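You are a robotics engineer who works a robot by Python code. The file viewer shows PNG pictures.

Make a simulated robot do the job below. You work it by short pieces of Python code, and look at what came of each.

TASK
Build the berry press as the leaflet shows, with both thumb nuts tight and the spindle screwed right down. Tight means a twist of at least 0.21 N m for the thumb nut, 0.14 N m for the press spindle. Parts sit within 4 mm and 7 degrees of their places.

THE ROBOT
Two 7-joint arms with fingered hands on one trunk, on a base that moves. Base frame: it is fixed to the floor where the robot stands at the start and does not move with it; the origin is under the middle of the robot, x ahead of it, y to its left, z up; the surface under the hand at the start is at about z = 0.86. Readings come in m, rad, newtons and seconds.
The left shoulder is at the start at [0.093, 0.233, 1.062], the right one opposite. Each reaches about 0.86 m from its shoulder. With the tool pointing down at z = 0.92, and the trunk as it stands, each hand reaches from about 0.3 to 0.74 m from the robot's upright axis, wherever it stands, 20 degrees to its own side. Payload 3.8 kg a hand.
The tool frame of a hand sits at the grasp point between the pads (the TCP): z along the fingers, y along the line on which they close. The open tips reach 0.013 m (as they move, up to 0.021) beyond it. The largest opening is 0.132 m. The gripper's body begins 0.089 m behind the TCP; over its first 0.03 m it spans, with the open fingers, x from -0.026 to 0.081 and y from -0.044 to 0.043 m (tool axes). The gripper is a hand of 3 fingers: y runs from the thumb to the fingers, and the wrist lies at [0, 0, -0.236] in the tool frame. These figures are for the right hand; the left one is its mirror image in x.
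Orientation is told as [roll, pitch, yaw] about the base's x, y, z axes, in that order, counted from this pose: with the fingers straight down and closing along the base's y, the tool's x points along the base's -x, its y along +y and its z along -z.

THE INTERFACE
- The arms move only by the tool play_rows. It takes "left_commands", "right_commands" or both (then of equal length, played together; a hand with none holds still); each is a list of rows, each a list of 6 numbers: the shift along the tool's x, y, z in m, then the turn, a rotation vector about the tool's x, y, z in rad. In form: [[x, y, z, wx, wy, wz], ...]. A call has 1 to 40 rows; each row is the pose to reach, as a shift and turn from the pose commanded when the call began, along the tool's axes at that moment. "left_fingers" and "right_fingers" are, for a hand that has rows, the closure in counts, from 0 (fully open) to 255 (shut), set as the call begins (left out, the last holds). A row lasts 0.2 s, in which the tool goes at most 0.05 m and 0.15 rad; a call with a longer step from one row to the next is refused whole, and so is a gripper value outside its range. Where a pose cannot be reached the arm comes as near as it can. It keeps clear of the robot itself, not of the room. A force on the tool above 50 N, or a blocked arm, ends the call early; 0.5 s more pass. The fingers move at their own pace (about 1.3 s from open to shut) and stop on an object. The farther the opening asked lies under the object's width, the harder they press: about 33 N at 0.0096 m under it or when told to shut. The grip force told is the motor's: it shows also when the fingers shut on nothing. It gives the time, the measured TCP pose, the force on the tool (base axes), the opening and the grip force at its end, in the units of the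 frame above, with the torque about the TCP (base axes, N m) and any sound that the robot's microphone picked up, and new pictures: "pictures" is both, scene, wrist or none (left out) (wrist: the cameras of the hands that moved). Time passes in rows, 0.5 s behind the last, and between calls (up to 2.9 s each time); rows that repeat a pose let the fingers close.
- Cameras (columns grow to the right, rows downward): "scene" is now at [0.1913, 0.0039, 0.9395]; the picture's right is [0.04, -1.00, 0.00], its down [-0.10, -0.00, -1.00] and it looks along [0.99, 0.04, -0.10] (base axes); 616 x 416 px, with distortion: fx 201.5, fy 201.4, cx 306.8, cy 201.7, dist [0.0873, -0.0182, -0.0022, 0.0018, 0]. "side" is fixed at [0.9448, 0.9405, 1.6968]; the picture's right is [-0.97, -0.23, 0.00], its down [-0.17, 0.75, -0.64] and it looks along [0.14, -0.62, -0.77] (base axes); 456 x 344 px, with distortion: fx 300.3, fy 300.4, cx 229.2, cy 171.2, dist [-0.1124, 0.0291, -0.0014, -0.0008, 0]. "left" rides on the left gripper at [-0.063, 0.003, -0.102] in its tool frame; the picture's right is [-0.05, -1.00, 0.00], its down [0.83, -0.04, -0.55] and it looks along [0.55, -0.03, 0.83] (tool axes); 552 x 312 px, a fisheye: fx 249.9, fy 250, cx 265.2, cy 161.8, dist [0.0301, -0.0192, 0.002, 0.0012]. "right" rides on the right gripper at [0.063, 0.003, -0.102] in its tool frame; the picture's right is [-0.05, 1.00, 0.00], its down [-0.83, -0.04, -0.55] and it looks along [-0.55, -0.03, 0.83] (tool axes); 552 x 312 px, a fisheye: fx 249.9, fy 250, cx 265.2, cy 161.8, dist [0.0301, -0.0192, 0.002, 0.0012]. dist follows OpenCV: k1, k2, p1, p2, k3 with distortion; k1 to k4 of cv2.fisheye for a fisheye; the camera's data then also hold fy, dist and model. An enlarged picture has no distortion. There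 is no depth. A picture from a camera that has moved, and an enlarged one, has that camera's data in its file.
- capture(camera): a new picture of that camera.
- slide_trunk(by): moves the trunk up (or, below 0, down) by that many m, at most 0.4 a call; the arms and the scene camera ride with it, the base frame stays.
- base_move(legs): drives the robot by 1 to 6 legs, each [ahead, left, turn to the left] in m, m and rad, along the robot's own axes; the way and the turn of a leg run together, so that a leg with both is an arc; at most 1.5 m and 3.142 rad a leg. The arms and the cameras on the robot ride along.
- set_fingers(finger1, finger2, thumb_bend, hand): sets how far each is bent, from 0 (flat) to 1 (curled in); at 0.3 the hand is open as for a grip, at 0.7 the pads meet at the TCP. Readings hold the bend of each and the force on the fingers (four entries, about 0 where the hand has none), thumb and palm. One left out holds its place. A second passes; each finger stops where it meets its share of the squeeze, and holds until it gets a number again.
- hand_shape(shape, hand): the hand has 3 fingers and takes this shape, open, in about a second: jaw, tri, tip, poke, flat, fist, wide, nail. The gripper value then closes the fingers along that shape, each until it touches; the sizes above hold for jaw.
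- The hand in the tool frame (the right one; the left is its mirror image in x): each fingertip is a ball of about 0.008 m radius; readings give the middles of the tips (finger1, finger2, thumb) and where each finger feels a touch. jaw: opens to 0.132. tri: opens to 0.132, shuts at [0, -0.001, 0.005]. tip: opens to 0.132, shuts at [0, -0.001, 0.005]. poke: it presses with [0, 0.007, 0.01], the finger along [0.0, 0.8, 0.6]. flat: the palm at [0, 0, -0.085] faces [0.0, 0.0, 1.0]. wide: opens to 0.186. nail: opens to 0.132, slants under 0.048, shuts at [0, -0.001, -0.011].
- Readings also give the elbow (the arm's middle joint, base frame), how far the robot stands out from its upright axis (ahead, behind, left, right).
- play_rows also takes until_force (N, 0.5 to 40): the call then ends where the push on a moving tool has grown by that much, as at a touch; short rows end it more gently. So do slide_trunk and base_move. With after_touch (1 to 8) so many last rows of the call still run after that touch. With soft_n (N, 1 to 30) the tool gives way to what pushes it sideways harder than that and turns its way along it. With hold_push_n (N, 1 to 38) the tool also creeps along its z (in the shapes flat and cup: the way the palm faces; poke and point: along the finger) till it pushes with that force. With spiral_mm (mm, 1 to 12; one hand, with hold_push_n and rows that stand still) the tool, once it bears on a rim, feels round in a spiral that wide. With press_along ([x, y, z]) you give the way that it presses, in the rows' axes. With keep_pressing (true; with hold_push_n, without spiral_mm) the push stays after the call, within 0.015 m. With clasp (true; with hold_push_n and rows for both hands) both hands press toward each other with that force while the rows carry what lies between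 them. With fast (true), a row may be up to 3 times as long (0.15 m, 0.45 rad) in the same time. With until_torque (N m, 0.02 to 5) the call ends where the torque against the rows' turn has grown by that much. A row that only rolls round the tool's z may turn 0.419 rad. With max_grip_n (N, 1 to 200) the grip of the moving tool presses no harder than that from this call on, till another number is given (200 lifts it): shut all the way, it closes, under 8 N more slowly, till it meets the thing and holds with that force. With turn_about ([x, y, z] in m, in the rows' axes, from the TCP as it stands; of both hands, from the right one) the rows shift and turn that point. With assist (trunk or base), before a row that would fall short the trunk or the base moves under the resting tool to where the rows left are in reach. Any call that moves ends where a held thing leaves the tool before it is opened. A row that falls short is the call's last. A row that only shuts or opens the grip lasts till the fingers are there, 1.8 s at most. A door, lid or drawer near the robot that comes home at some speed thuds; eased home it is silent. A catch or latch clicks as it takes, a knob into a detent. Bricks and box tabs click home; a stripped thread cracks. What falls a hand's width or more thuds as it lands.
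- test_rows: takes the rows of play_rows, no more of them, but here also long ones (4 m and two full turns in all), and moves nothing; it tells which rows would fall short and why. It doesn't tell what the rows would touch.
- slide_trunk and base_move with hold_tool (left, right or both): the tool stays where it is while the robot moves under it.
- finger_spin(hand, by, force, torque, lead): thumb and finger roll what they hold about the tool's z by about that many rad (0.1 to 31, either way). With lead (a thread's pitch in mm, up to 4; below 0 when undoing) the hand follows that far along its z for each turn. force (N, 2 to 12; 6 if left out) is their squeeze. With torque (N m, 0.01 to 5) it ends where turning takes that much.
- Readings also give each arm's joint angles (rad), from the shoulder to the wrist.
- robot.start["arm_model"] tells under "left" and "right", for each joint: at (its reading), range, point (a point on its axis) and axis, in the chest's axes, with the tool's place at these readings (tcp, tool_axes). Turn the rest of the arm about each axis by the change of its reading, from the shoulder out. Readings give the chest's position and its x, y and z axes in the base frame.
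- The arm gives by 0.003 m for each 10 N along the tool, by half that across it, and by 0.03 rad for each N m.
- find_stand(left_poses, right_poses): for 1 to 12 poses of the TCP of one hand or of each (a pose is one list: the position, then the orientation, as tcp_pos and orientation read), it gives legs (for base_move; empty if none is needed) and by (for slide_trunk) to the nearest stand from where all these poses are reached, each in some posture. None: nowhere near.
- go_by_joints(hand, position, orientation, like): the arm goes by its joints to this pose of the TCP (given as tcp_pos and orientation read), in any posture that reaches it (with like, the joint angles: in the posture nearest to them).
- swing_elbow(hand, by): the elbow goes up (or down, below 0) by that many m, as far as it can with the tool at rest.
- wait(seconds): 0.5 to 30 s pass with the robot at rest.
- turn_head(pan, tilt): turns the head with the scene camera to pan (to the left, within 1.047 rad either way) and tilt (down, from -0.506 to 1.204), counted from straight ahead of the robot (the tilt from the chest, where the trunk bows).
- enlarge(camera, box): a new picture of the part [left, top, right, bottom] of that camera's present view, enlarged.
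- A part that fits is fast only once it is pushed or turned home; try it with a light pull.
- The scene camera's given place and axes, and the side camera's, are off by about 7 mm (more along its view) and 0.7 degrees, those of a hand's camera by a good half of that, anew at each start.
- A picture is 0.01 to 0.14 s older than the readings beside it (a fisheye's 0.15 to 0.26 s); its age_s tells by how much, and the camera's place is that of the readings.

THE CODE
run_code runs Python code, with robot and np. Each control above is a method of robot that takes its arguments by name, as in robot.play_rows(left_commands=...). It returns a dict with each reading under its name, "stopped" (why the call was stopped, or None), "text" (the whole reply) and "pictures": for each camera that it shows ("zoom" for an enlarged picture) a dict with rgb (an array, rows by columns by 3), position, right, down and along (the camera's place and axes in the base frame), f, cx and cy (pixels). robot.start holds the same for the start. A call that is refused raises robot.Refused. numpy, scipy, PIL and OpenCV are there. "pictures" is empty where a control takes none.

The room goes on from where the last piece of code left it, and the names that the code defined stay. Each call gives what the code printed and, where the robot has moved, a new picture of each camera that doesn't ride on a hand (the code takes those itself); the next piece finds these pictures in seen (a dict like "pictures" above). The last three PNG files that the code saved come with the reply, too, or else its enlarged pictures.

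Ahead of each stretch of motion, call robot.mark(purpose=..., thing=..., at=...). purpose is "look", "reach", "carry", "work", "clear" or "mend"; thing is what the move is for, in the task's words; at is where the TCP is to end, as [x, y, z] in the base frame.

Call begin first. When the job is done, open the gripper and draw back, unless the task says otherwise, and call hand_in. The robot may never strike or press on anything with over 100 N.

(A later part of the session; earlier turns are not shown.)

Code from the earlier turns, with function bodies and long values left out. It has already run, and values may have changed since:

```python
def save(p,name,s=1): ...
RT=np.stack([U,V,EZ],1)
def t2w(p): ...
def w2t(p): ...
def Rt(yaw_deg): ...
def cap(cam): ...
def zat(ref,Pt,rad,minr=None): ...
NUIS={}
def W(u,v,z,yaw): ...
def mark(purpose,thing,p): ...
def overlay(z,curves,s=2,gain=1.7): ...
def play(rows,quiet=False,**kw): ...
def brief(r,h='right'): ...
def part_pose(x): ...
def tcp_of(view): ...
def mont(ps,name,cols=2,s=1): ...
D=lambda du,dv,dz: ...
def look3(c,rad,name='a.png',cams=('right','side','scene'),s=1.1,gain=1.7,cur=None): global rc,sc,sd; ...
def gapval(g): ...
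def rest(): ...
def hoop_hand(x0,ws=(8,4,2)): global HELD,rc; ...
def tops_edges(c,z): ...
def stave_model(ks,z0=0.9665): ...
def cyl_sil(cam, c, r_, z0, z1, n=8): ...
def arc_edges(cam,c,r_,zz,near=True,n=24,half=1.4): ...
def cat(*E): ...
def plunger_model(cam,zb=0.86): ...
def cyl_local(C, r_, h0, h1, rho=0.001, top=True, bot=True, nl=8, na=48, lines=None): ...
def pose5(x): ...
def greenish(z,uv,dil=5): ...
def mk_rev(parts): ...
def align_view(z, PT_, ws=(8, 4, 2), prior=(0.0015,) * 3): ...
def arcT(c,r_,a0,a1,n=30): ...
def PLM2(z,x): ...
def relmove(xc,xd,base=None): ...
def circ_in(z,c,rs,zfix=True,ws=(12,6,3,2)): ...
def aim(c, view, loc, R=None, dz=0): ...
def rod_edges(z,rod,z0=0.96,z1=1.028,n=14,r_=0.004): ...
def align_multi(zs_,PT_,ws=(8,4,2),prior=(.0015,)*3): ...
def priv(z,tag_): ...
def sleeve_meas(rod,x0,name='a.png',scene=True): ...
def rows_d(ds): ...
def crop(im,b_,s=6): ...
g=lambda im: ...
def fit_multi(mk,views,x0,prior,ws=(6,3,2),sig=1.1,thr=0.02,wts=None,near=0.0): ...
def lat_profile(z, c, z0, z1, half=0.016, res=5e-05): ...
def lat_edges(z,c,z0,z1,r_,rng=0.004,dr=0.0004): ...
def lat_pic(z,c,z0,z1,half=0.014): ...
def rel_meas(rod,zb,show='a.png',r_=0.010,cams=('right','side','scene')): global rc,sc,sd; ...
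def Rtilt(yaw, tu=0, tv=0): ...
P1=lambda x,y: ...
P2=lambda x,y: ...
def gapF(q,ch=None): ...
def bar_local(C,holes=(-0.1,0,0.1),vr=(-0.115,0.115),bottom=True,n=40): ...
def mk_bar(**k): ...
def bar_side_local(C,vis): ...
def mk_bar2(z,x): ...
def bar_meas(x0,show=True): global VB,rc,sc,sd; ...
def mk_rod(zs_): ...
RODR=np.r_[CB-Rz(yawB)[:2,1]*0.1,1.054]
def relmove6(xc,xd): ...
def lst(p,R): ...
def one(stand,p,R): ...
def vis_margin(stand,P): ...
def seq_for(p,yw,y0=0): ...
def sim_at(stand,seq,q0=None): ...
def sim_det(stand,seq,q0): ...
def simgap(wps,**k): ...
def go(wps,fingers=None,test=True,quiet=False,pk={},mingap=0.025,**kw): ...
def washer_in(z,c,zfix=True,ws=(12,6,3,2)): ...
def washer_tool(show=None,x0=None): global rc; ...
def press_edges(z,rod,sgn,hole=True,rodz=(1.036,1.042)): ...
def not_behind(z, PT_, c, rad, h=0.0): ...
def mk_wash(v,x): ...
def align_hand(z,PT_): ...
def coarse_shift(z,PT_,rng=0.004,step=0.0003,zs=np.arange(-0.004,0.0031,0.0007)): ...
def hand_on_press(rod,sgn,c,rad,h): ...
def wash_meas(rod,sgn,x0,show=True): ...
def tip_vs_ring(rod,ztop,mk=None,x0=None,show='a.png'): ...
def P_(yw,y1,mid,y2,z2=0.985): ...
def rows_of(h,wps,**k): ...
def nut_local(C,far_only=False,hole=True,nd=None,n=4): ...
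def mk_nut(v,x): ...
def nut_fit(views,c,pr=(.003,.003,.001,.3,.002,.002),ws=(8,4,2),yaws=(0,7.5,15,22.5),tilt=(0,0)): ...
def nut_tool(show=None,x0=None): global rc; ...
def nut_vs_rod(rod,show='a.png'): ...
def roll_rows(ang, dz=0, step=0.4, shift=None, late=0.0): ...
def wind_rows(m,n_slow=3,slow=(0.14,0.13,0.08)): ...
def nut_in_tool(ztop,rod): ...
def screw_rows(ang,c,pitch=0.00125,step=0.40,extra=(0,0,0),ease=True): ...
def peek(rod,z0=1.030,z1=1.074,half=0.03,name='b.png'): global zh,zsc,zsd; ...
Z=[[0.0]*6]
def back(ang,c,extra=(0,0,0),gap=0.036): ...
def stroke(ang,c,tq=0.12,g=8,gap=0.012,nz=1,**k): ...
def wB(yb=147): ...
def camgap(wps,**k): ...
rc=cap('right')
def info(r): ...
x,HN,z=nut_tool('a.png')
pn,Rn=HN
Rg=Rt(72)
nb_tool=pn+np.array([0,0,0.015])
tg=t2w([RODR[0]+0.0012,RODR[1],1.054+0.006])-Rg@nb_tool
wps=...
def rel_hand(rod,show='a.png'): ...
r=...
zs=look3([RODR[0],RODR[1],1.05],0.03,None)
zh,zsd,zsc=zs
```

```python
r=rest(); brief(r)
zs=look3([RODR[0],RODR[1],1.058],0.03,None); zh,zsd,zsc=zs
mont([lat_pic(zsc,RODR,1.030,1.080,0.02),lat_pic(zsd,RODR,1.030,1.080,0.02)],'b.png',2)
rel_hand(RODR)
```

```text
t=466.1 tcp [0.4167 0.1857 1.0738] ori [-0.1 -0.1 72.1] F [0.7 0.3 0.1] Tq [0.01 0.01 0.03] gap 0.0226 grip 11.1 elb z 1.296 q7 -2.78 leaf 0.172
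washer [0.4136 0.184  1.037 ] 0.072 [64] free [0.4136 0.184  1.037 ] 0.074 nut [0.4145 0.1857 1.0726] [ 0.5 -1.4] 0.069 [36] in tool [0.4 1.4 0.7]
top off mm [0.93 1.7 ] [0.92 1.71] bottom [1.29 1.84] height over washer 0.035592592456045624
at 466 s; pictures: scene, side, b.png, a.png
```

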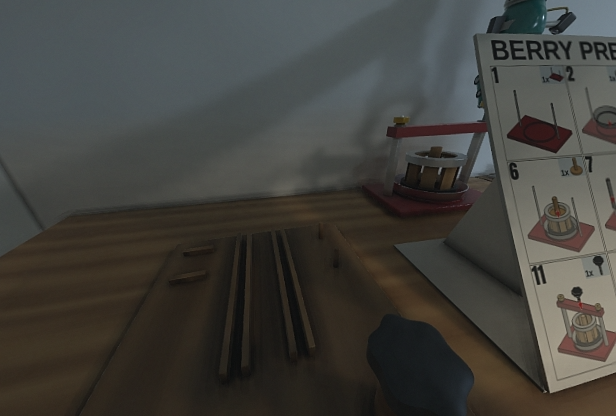

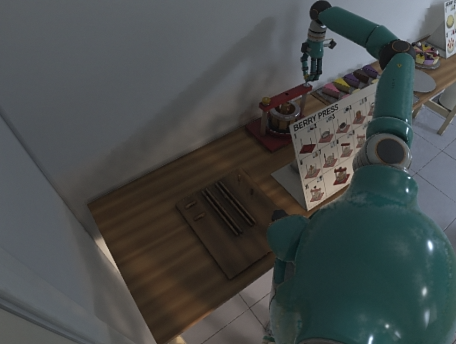

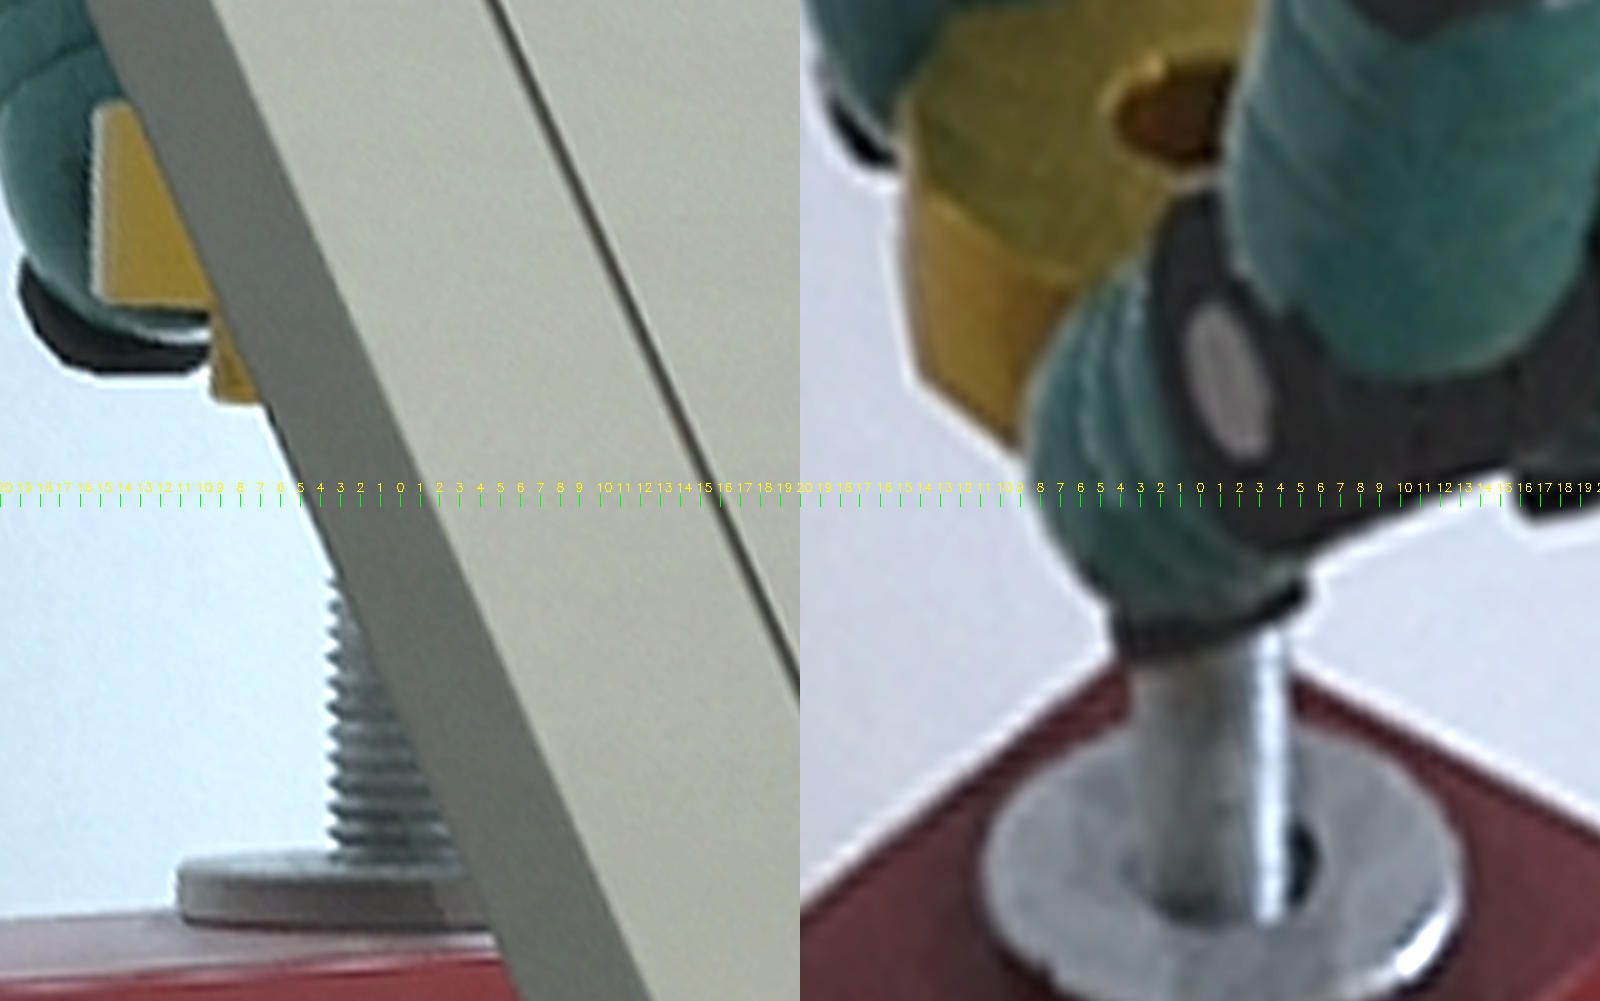

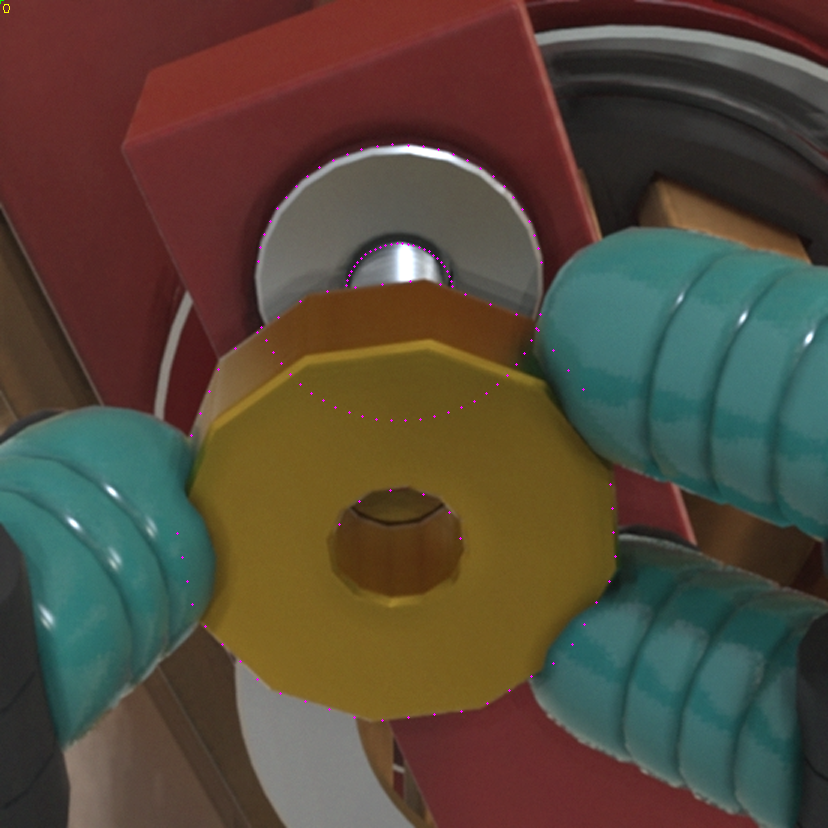

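```python
r=play(rows_d([(-0.0005,-0.0003,-0.0028),(-0.0007,-0.0005,-0.0043)])); r=rest(); brief(r)
zs=look3([RODR[0],RODR[1],1.058],0.03,None); zh,zsd,zsc=zs
mont([lat_pic(zsc,RODR,1.030,1.080,0.02),lat_pic(zsd,RODR,1.030,1.080,0.02)],'b.png',2)
rel_hand(RODR)
```

```text
t=467.4 tcp [0.415  0.1865 1.0682] ori [-0.1 -0.1 72.2] F [ 0.3 -0.3  0.1] Tq [-0.01  0.01  0.  ] gap 0.0226 grip 11.3 elb z 1.292 q7 -2.78 leaf 0.170
   cmdT [0.4158 0.1858 1.0685] innov mm [-0.8  0.8 -0.4] mrad [ 0.6 -1.2  2.8]
t=467.9 tcp [0.4151 0.1866 1.0682] ori [-0.1 -0.1 72.2] F [-0.9  0.1 -0.9] Tq [ 0.    0.04 -0.04] gap 0.0226 grip 10.7 elb z 1.292 q7 -2.78 leaf 0.170
washer [0.4138 0.1833 1.037 ] 0.084 [63] free [0.414  0.1837 1.0358] 0.069 nut [0.4136 0.1847 1.067 ] [ 0.1 -1.3] 0.039 [35] in tool [0.8 1.4 0.1]
top off mm [-0.23  1.43] [-0.42  1.03] bottom [-0.08  1.05] height over washer 0.031233944196241037
at 468 s; pictures: scene, side, b.png, a.png
```

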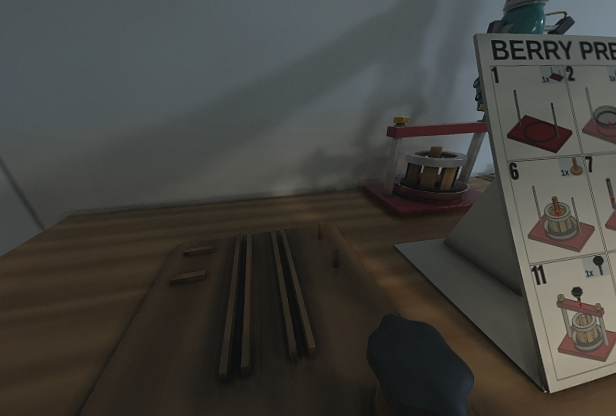

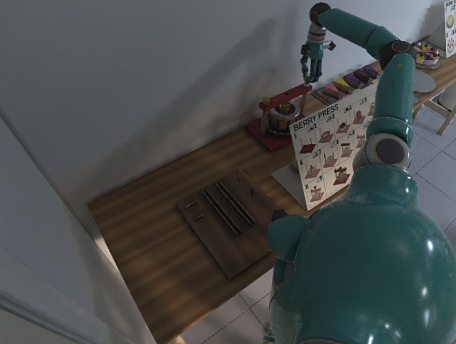

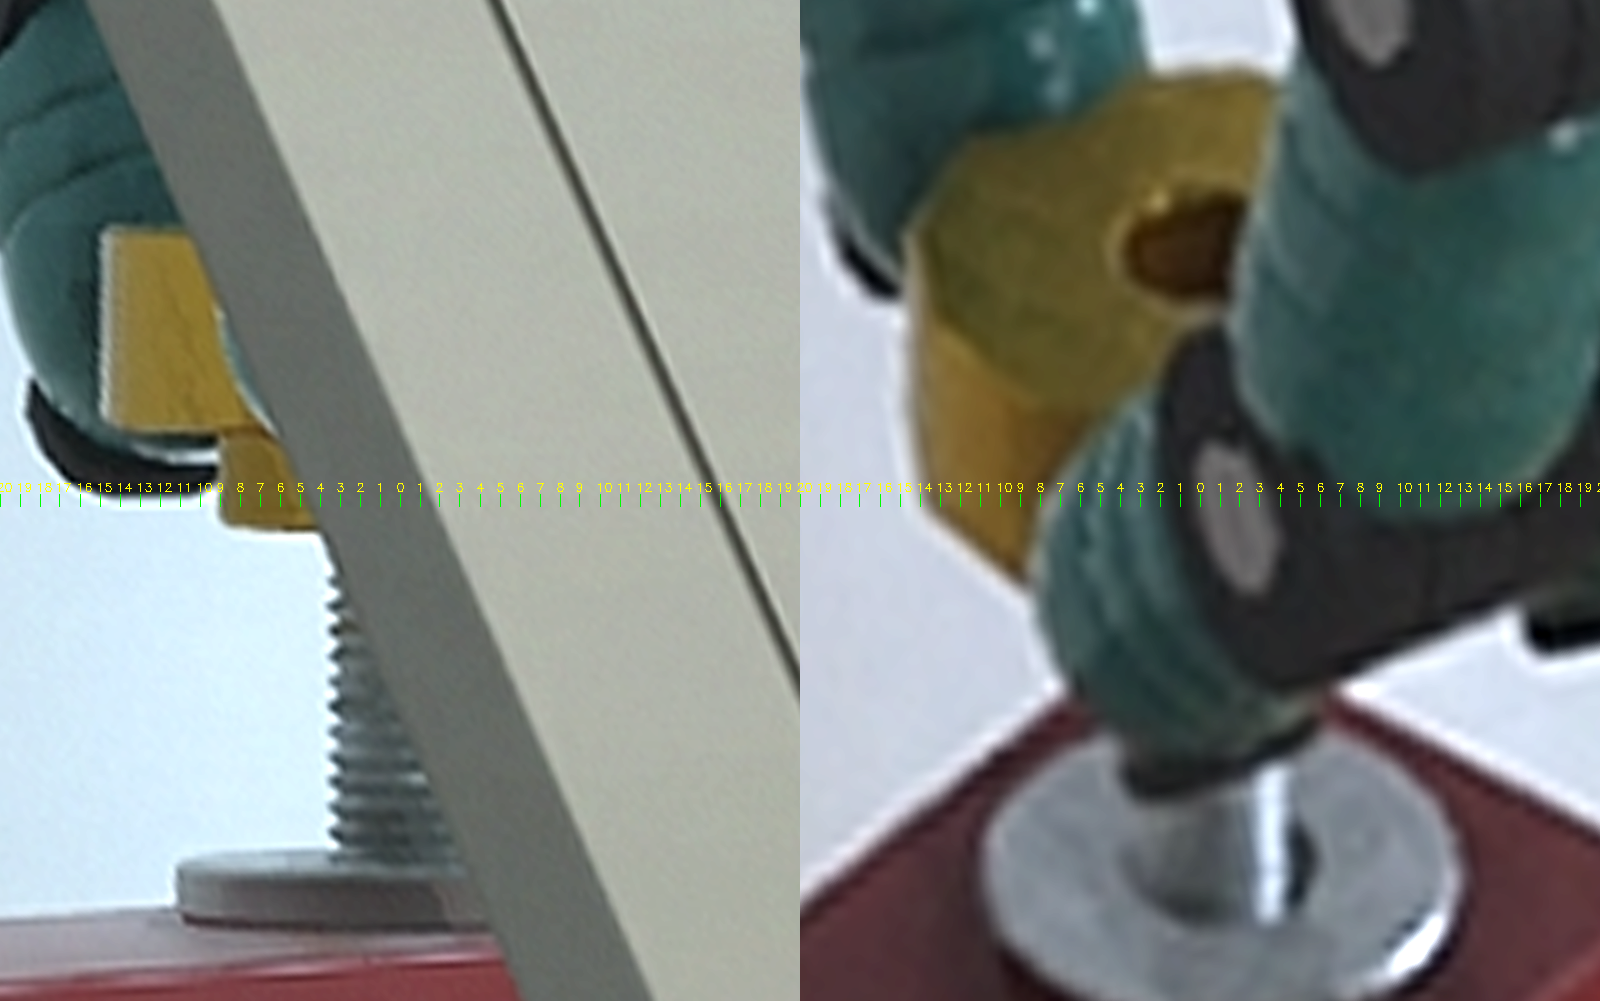

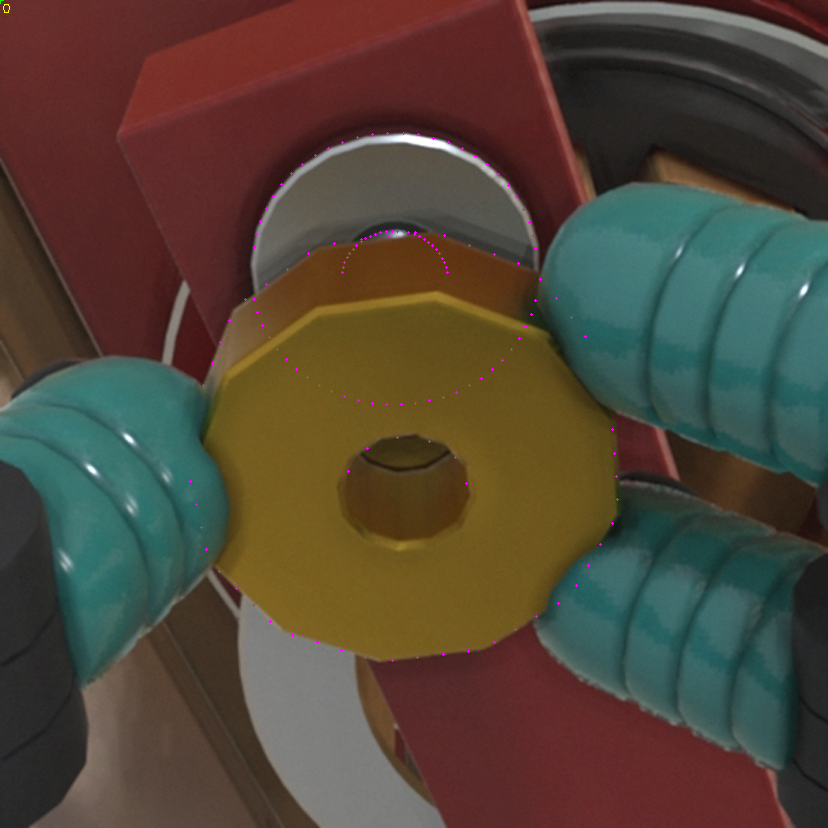

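```python
r=play(rows_d([(0.0002,-0.0006,0)]*7),hold_push_n=2.5); info(r)
zs=look3([RODR[0],RODR[1],1.05],0.03,None); zh,zsd,zsc=zs
mont([lat_pic(zsc,RODR,1.030,1.080,0.02),overlay(zh,[],1.3,1.7)],'b.png',3)
```

```text
KF reset [ 0.0003  0.0002 -0.0069 -0.0008 -0.0002  0.0023]
t=469.7 tcp [0.4158 0.1863 1.0615] ori [-0.1  0.  72.2] F [ 0.4 -0.7 -0.3] Tq [-0.01 -0.02  0.05] gap 0.0226 grip 11.5 elb z 1.292 q7 -2.79 leaf 0.168
   cmdT [0.4158 0.1863 1.0615] innov mm [ 0.1  0.4 -6.9] mrad [-0.5 -0.6  2.3]
   mean F [ 0.   0.1 -0.5] tips [[12.1, 18.9, 4.8], [-12.5, 18.6, 3.4], [0.5, -17.4, 3.3]] ff [5.5, 4.3, 0.1, 0.0, 9.3, 0.0] [5.76, -0.175]
at 470 s; pictures: scene, side, b.png
```

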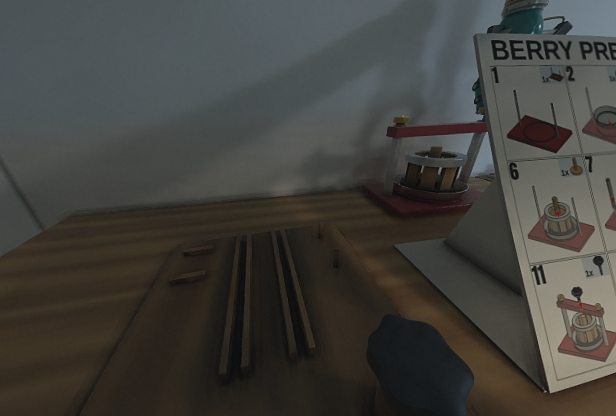

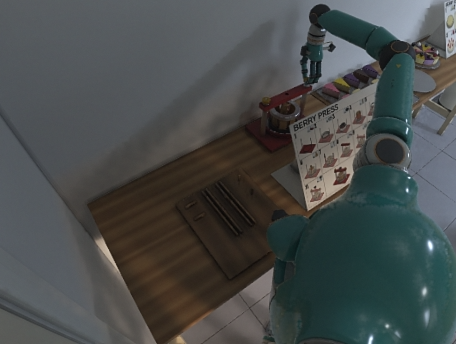

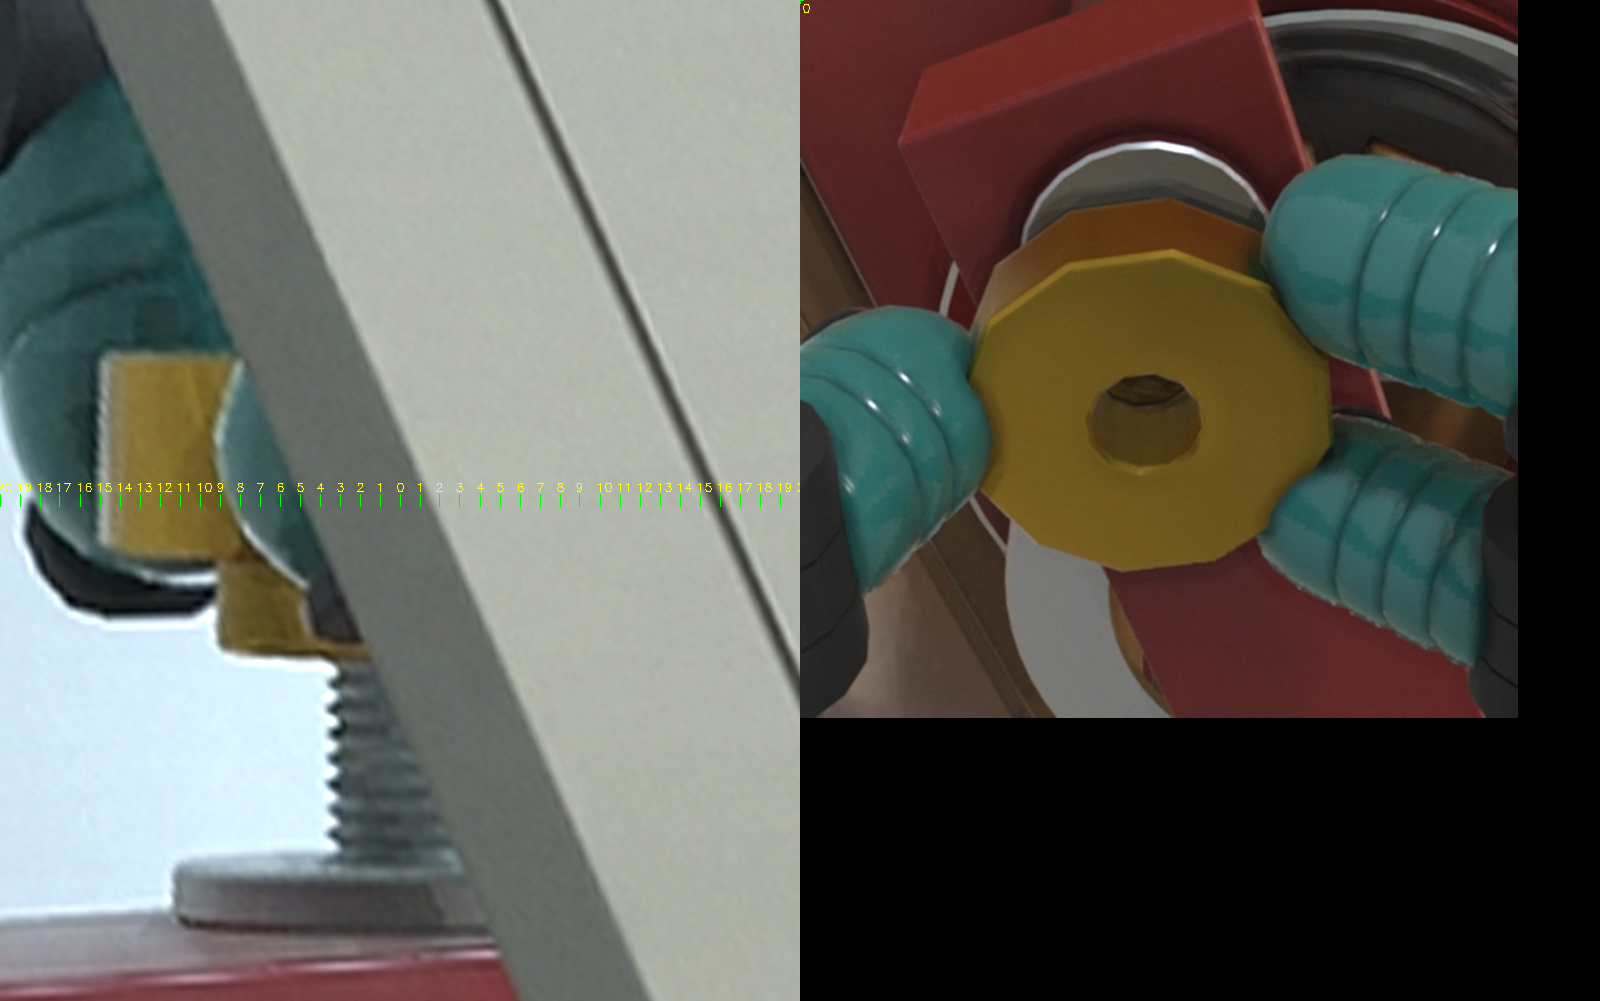

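```python
r=play(Z*8,hold_push_n=2.5); info(r)
zs=look3([RODR[0],RODR[1],1.05],0.03,None); zh,zsd,zsc=zs; a=lat_pic(zsc,RODR,1.030,1.074,0.02)
Fz=r['right_mean force'][2]; print(Fz)
x=nut_in_tool(1.0565,RODR)
mont([a,overlay(zh,[],1.3,1.7)],'b.png',3)
```

```text
KF reset [-0.0018 -0.0002 -0.0062  0.0005 -0.0009 -0.    ]
t=471.6 tcp [0.4146 0.1849 1.0553] ori [-0.1 -0.1 72.2] F [-0.4 -0.1  0.6] Tq [-0.02  0.04 -0.03] gap 0.0226 grip 11.0 elb z 1.293 q7 -2.78 leaf 0.165
   cmdT [0.4146 0.1849 1.0553] innov mm [-1.2 -1.3 -6.2] mrad [ 1.  -0.3 -0. ]
   mean F [-0.3  0.1 -0.4] tips [[12.1, 18.9, 4.8], [-12.5, 18.6, 3.4], [0.5, -17.4, 3.3]] ff [5.6, 5.0, 0.1, 0.0, 9.6, 0.0] [5.76, -0.175]
-0.35
nut [0.4134 0.184  1.0559] 17.3 0.051 [30] in tool mm [ 1.2  1.5 -0.4]
at 472 s; pictures: scene, side, b.png
```

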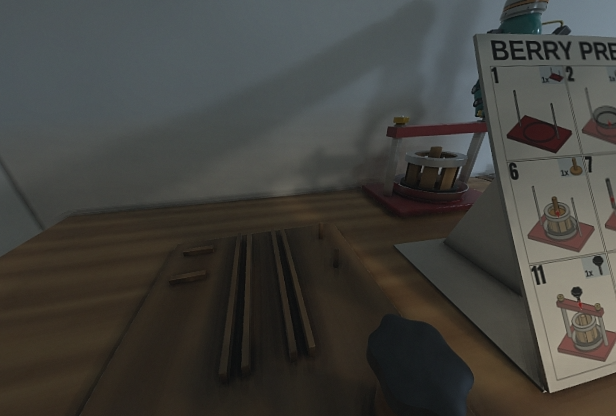

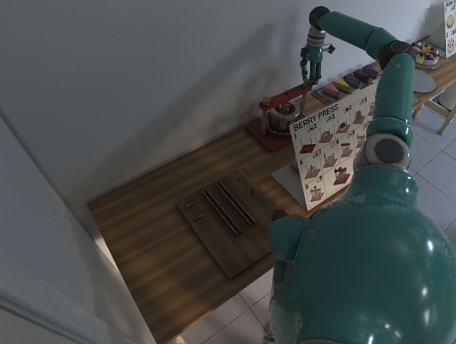

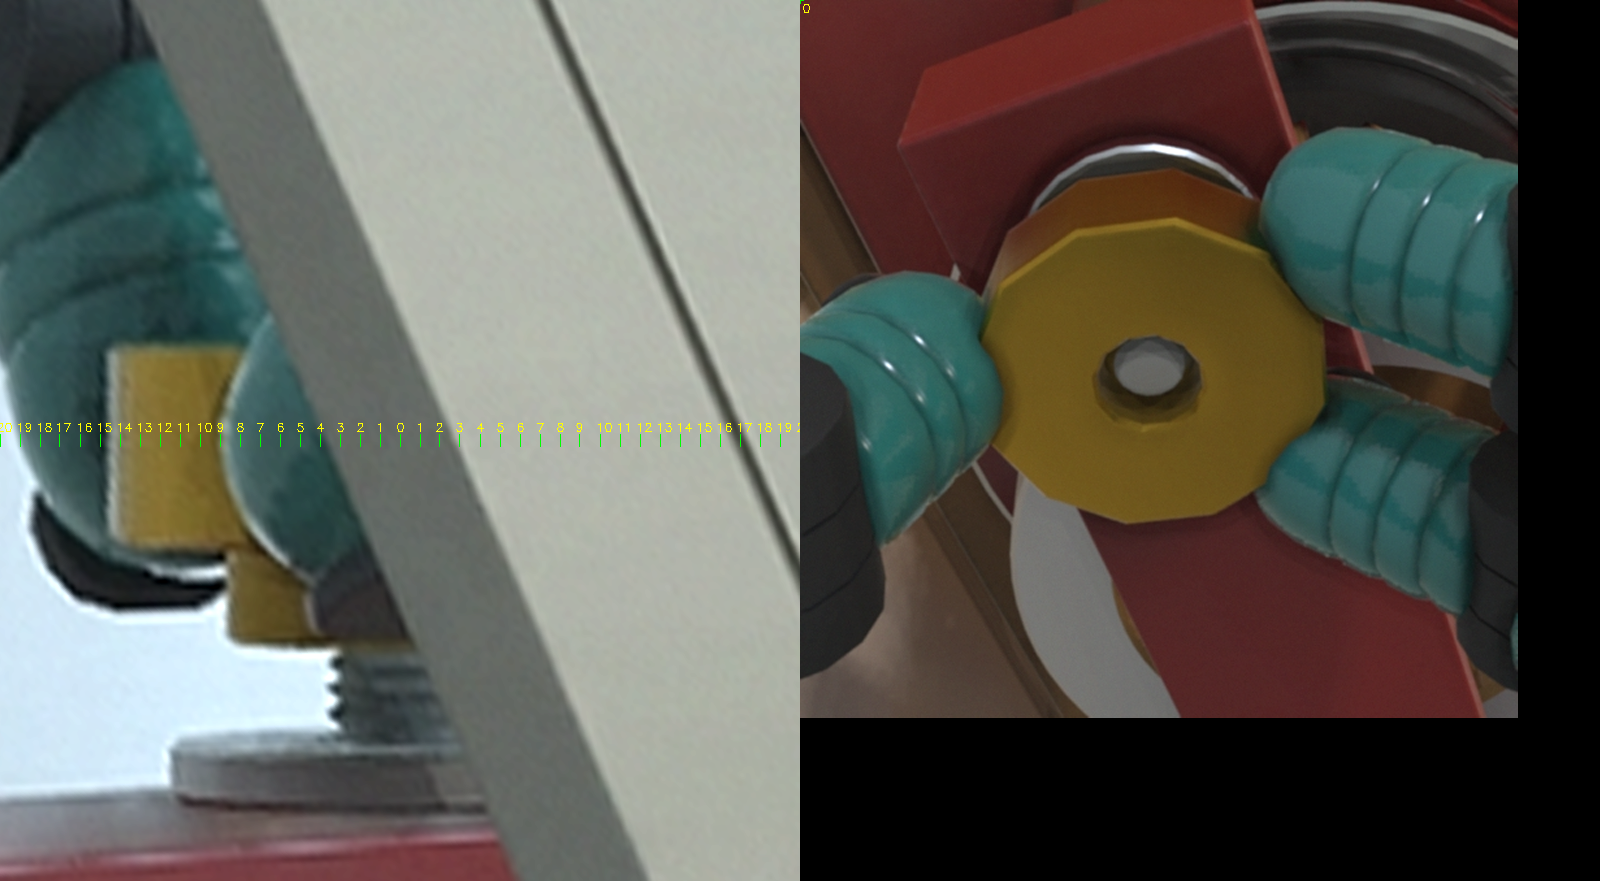

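```python
mark('work','thumb nut',[0.4146,0.1855,1.051])
rows=screw_rows(5.55,(0.0008,0.0015)); rows=[[a,b,c+0.0004,d,e,f] for a,b,c,d,e,f in rows]
print(robot.test_rows(right_commands=rows)['text'][:100])
r=play(rows,fast=True,until_torque=0.15,max_grip_n=8); info(r); peek(RODR)
```

```text
every row is in reach
right fingertips at the last pose, as now bent (base frame): [[0.862, -0.08, 1
t=475.0 tcp [0.4141 0.1869 1.0549] ori [ -0.6   0.2 113.7] F [0.  0.  2.8] Tq [-0.03  0.02  0.05] gap 0.0218 grip 8.3 elb z 1.289 q7 2.79 leaf 0.163
   cmdT [0.414  0.1864 1.0539] innov mm [0.1 0.9 0.3] mrad [ 1.4 -9.1 -9.2]
   mean F None tips [[12.1, 18.9, 4.8], [-12.4, 18.9, 5.4], [0.4, -19.7, 4.1]] ff [4.7, 3.4, 0.0, 0.0, 7.1, 0.0] [0.175, -5.76]
at 475 s; pictures: scene, side, b.png
```

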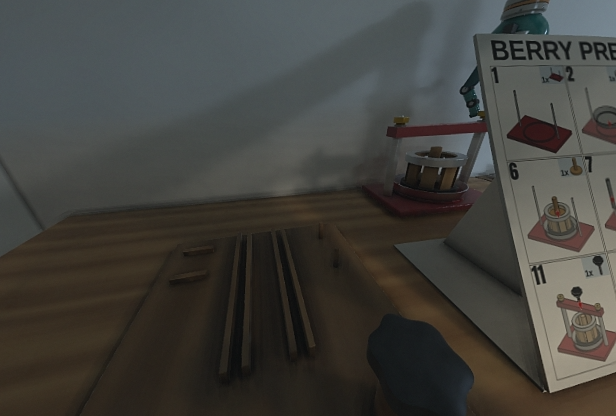

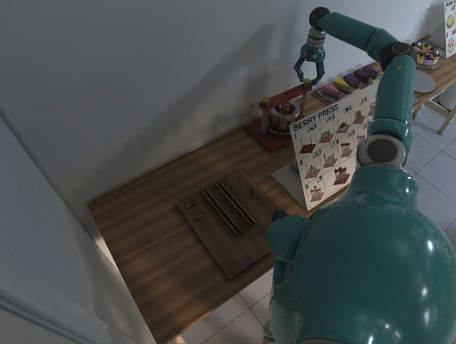

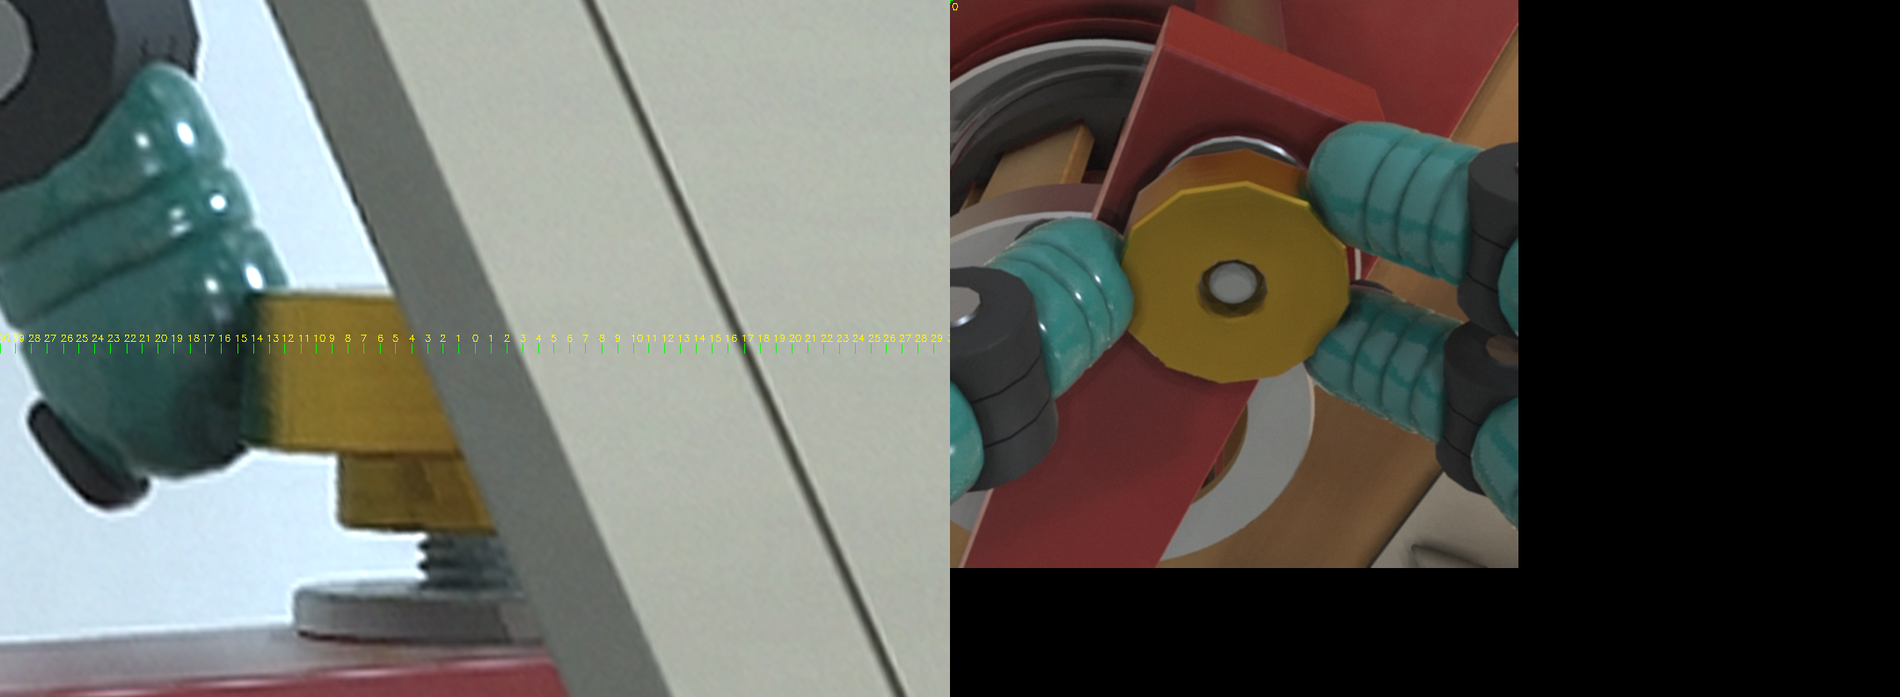

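```python
x=nut_in_tool(1.0555,RODR); pv,Rv=tcp_of(rc); c=Rv.T@(part_pose(x)[0]-pv)
ex=np.clip(np.array([-0.0003,0,0])-[c[0],c[1],0],-0.0015,0.0015)
r=back(5.6,c[:2],ex)
rc=cap('right'); x=nut_in_tool(1.0555,RODR); pv,Rv=tcp_of(rc); c=Rv.T@(part_pose(x)[0]-pv)
assert np.linalg.norm(c[:2])<0.002 and abs(c[2])<0.0025
r=stroke(5.6,c[:2],nz=2); peek(RODR)
```

```text
nut [0.4141 0.1844 1.0554] 3.4 0.037 [31] in tool mm [ 1.8  1.2 -1.1]
t=479.4 tcp [0.4149 0.1845 1.0543] ori [-0.3 -0.5 75. ] F [-0.1  0.1  0.2] Tq [-0.01  0.04  0.02] gap 0.036 grip 0.3 elb z 1.286 q7 -2.83 leaf 0.160
   cmdT [0.4141 0.1846 1.054 ] innov mm [ 1.1 -0.1  0.4] mrad [ 6.1 -1.3  2.6]
nut [0.4118 0.1842 1.0553] 5.3 0.051 [43] in tool mm [ 0.5  1.2 -1.9]
t=483.7 tcp [0.4164 0.1862 1.0515] ori [ -0.4   0.1 114. ] F [1.2 3.  0.4] Tq [0.01 0.01 0.01] gap 0.0213 grip 8.6 elb z 1.284 q7 2.78 leaf 0.158
   cmdT [0.4144 0.1854 1.0525] innov mm [ 2.5  0.4 -1.6] mrad [-2.1  0.   0.5]
   mean F None tips [[12.9, 18.2, 4.8], [-12.0, 19.2, 4.7], [0.4, -19.1, 4.5]] ff [3.7, 3.6, 0.0, 0.0, 8.0, 0.0] [0.175, -5.76]
at 484 s; pictures: scene, side, b.png
```

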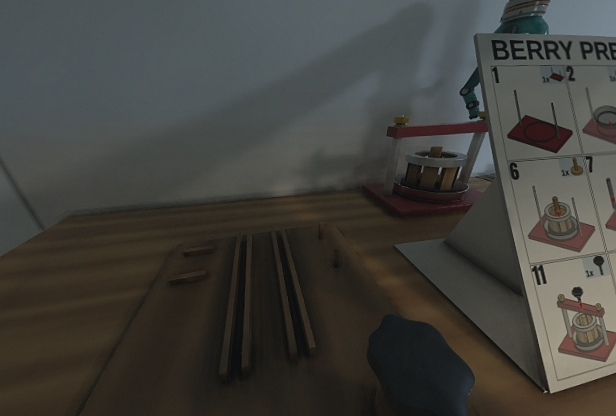

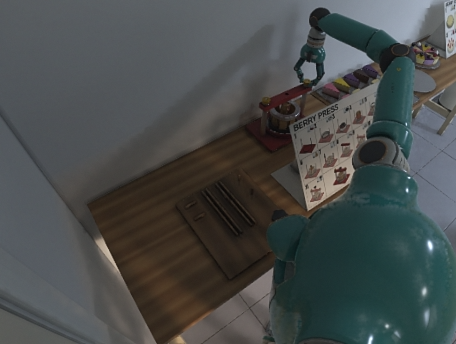

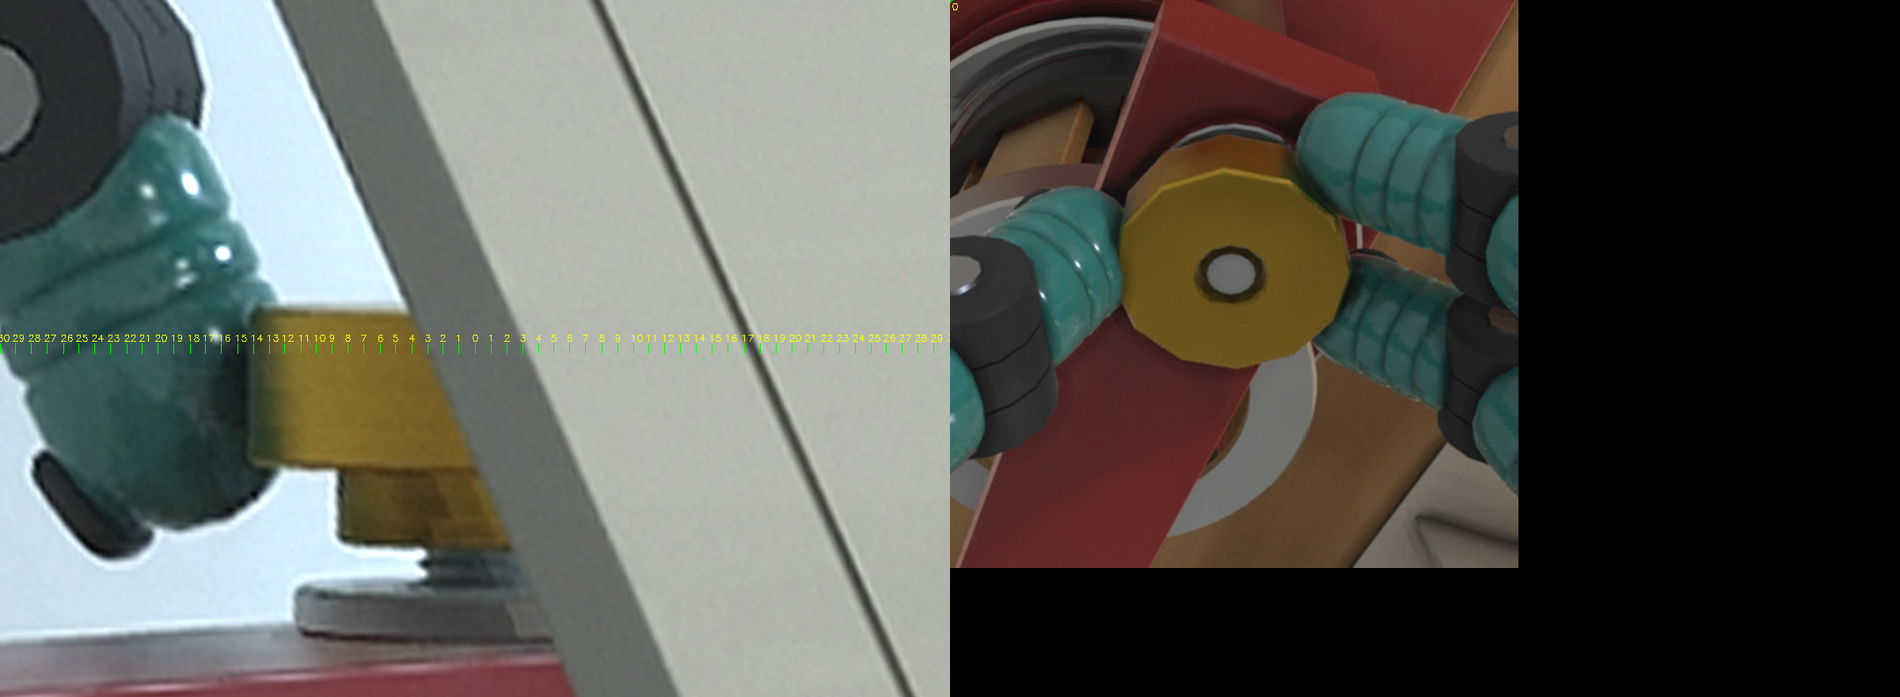

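```python
def locate(ztop,rod):
    global rc
    rc=cap('right'); x=nut_in_tool(ztop,rod); pv,Rv=tcp_of(rc); return Rv.T@(part_pose(x)[0]-pv)
c=locate(1.0544,RODR)
r=back(5.6,c[:2],np.r_[np.clip(np.array([-0.0003,0])-c[:2],-0.0012,0.0012),-0.0015])
c=locate(1.0544,RODR); assert np.linalg.norm(c[:2])<0.0022 and abs(c[2])<0.0025
r=stroke(5.6,c[:2],nz=2); assert r['stopped'] is None
c=locate(1.0533,RODR)
r=back(5.6,c[:2],np.r_[np.clip(np.array([-0.0003,0])-c[:2],-0.0008,0.0008),np.clip(c[2],-0.001,0.001)])
c=locate(1.0533,RODR); assert np.linalg.norm(c[:2])<0.0022 and abs(c[2])<0.0025
r=stroke(5.6,c[:2],nz=2); peek(RODR)
```

```text
nut [0.4145 0.1844 1.0531] 9.4 0.038 [36] in tool mm [-0.1  0.8 -2.2]
t=488.3 tcp [0.4135 0.1842 1.0543] ori [-0.2 -0.1 75. ] F [ 0.3 -0.2 -0.4] Tq [ 0.01 -0.01 -0.02] gap 0.0351 grip 0.1 elb z 1.281 q7 -2.81 leaf 0.156
   cmdT [0.4135 0.1847 1.0541] innov mm [-0.1 -0.7  0.3] mrad [-1.7  2.9  1.6]
nut [0.4131 0.1845 1.0545] 9.3 0.033 [46] in tool mm [ 0.4 -0.3 -1.1]
t=492.6 tcp [0.4143 0.1863 1.052 ] ori [ -0.6   0.  114.2] F [ 0.3  2.3 -0.2] Tq [0.02 0.02 0.02] gap 0.0218 grip 8.1 elb z 1.280 q7 2.79 leaf 0.156
   cmdT [0.4135 0.1848 1.0528] innov mm [ 1.   1.5 -0.9] mrad [ 1.9 -2.5  2. ]
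   mean F None tips [[12.1, 17.0, 4.7], [-12.1, 17.2, 4.3], [-0.1, -20.1, 4.5]] ff [3.2, 3.8, 0.0, 0.0, 7.1, 0.0] [0.175, -5.76]
nut [0.4142 0.1841 1.0535] 20.1 0.047 [36] in tool mm [ 0.7 -0.3 -1.6]
t=497.1 tcp [0.4127 0.1834 1.0528] ori [-0.5 -0.2 74.9] F [0.  0.6 0.2] Tq [-0.01  0.04  0.04] gap 0.0357 grip 0.0 elb z 1.277 q7 -2.81 leaf 0.154
   cmdT [0.4138 0.184  1.0536] innov mm [-1.3 -0.8 -1. ] mrad [-0.8 -1.7 -0.2]
nut [0.4122 0.1832 1.0527] -5.2 0.059 [46] in tool mm [-0.1  0.4  0.1]
t=501.4 tcp [0.4147 0.1851 1.052 ] ori [ -0.5  -0.1 113.9] F [1.2 2.6 0. ] Tq [0.04 0.03 0.01] gap 0.022 grip 7.8 elb z 1.276 q7 2.79 leaf 0.153
   cmdT [0.414  0.1844 1.0524] innov mm [ 0.6  0.5 -0.5] mrad [ 2.2 -0.4 -2.3]
   mean F None tips [[11.6, 16.2, 4.2], [-12.4, 19.3, 5.4], [0.4, -20.1, 4.2]] ff [2.9, 3.6, 0.0, 0.0, 6.3, 0.1] [0.175, -5.76]
at 501 s; pictures: scene, side, b.png
```

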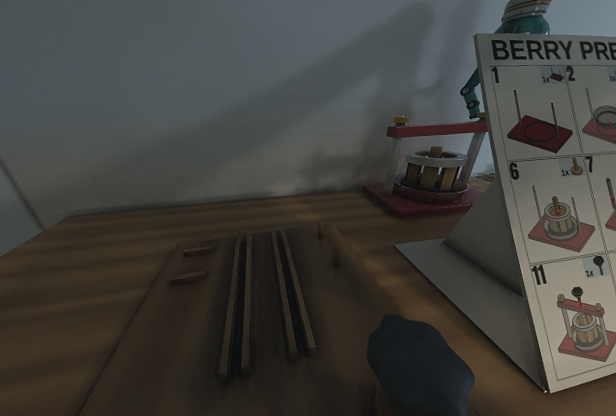

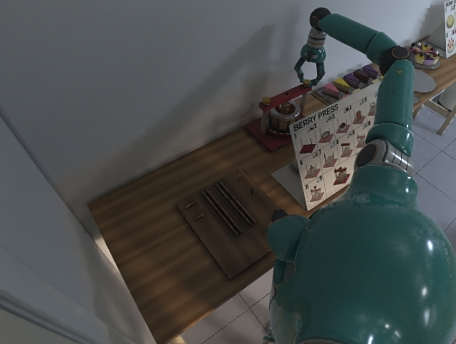

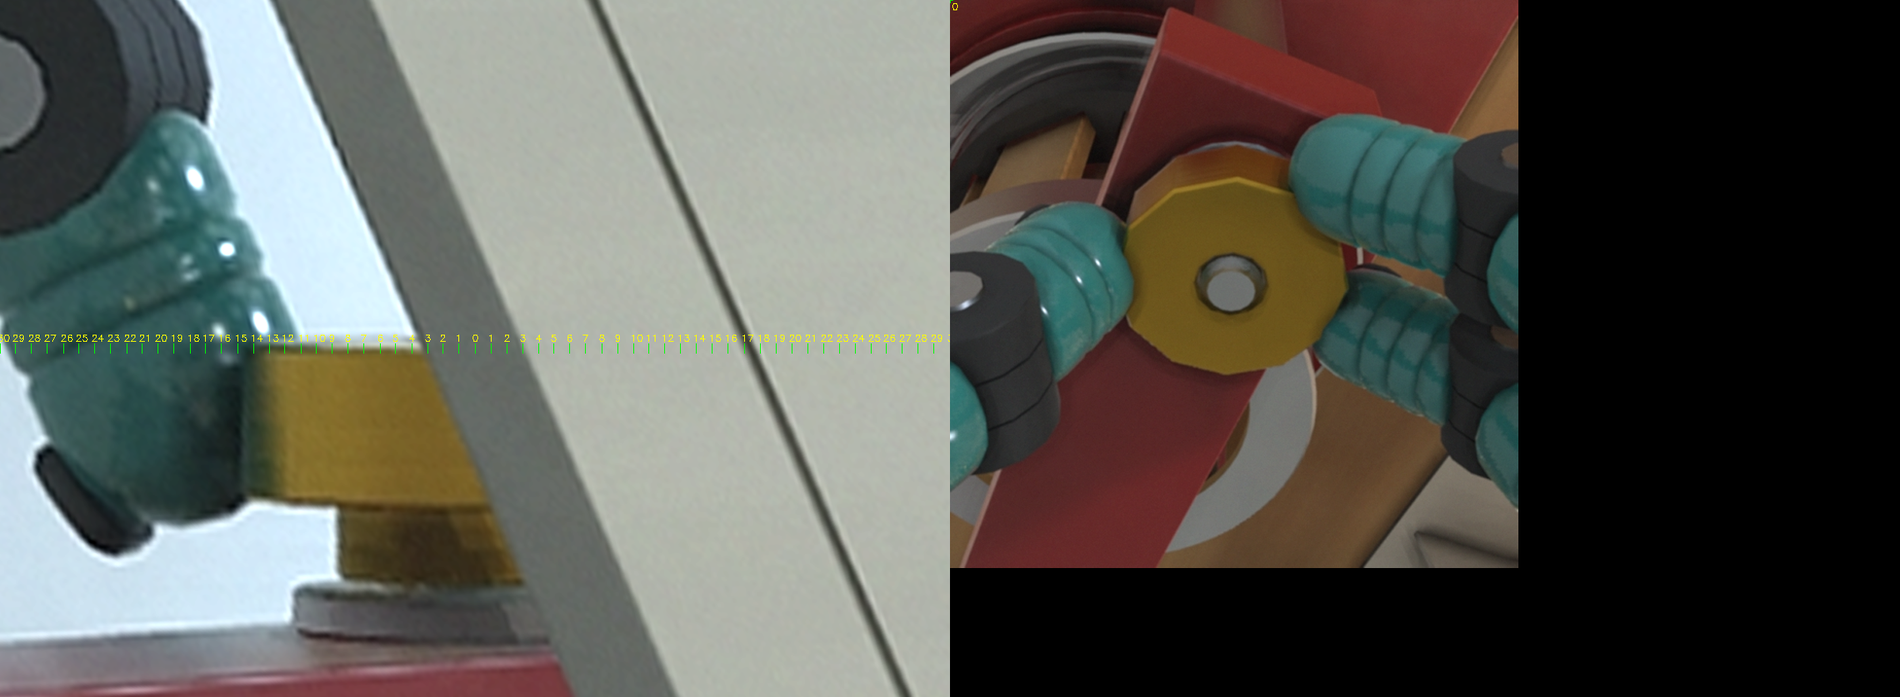

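```python
c=locate(1.0522,RODR)
r=back(5.65,c[:2],np.r_[np.clip(np.array([-0.0002,0])-c[:2],-0.0008,0.0008),0.0005])
c=locate(1.0522,RODR); assert np.linalg.norm(c[:2])<0.0013 and abs(c[2])<0.0025
rows=Z*2+screw_rows(5.5,(0,0),pitch=0,step=0.3)
r=play(rows,right_fingers=gapval(0.012),max_grip_n=12,until_torque=0.10); info(r); peek(RODR)
```

```text
nut [0.414  0.185  1.0529] 3.5 0.04 [31] in tool mm [ 0.3  0.  -0.5]
t=505.8 tcp [0.4143 0.1838 1.0514] ori [-0.4 -0.5 77.8] F [ 0.1  0.5 -0.1] Tq [-0.01  0.03 -0.03] gap 0.0371 grip 0.1 elb z 1.276 q7 -2.87 leaf 0.151
   cmdT [0.4141 0.1838 1.0519] innov mm [ 0.2 -0.  -0.5] mrad [ 4.5 -1.3  0.2]
nut [0.4128 0.1844 1.0519] 7.3 0.055 [47] in tool mm [-1.2  0.6  0.1]
Traceback (most recent call last):
  File "code216", line 3, in <module>
    c=locate(1.0522,RODR); assert np.linalg.norm(c[:2])<0.0013 and abs(c[2])<0.0025
                                  ^^^^^^^^^^^^^^^^^^^^^^^^^^^^^^^^^^^^^^^^^^^^^^^^^
AssertionError
at 506 s; pictures: scene, side, 1698_zoom.png, 1701_zoom.png
```

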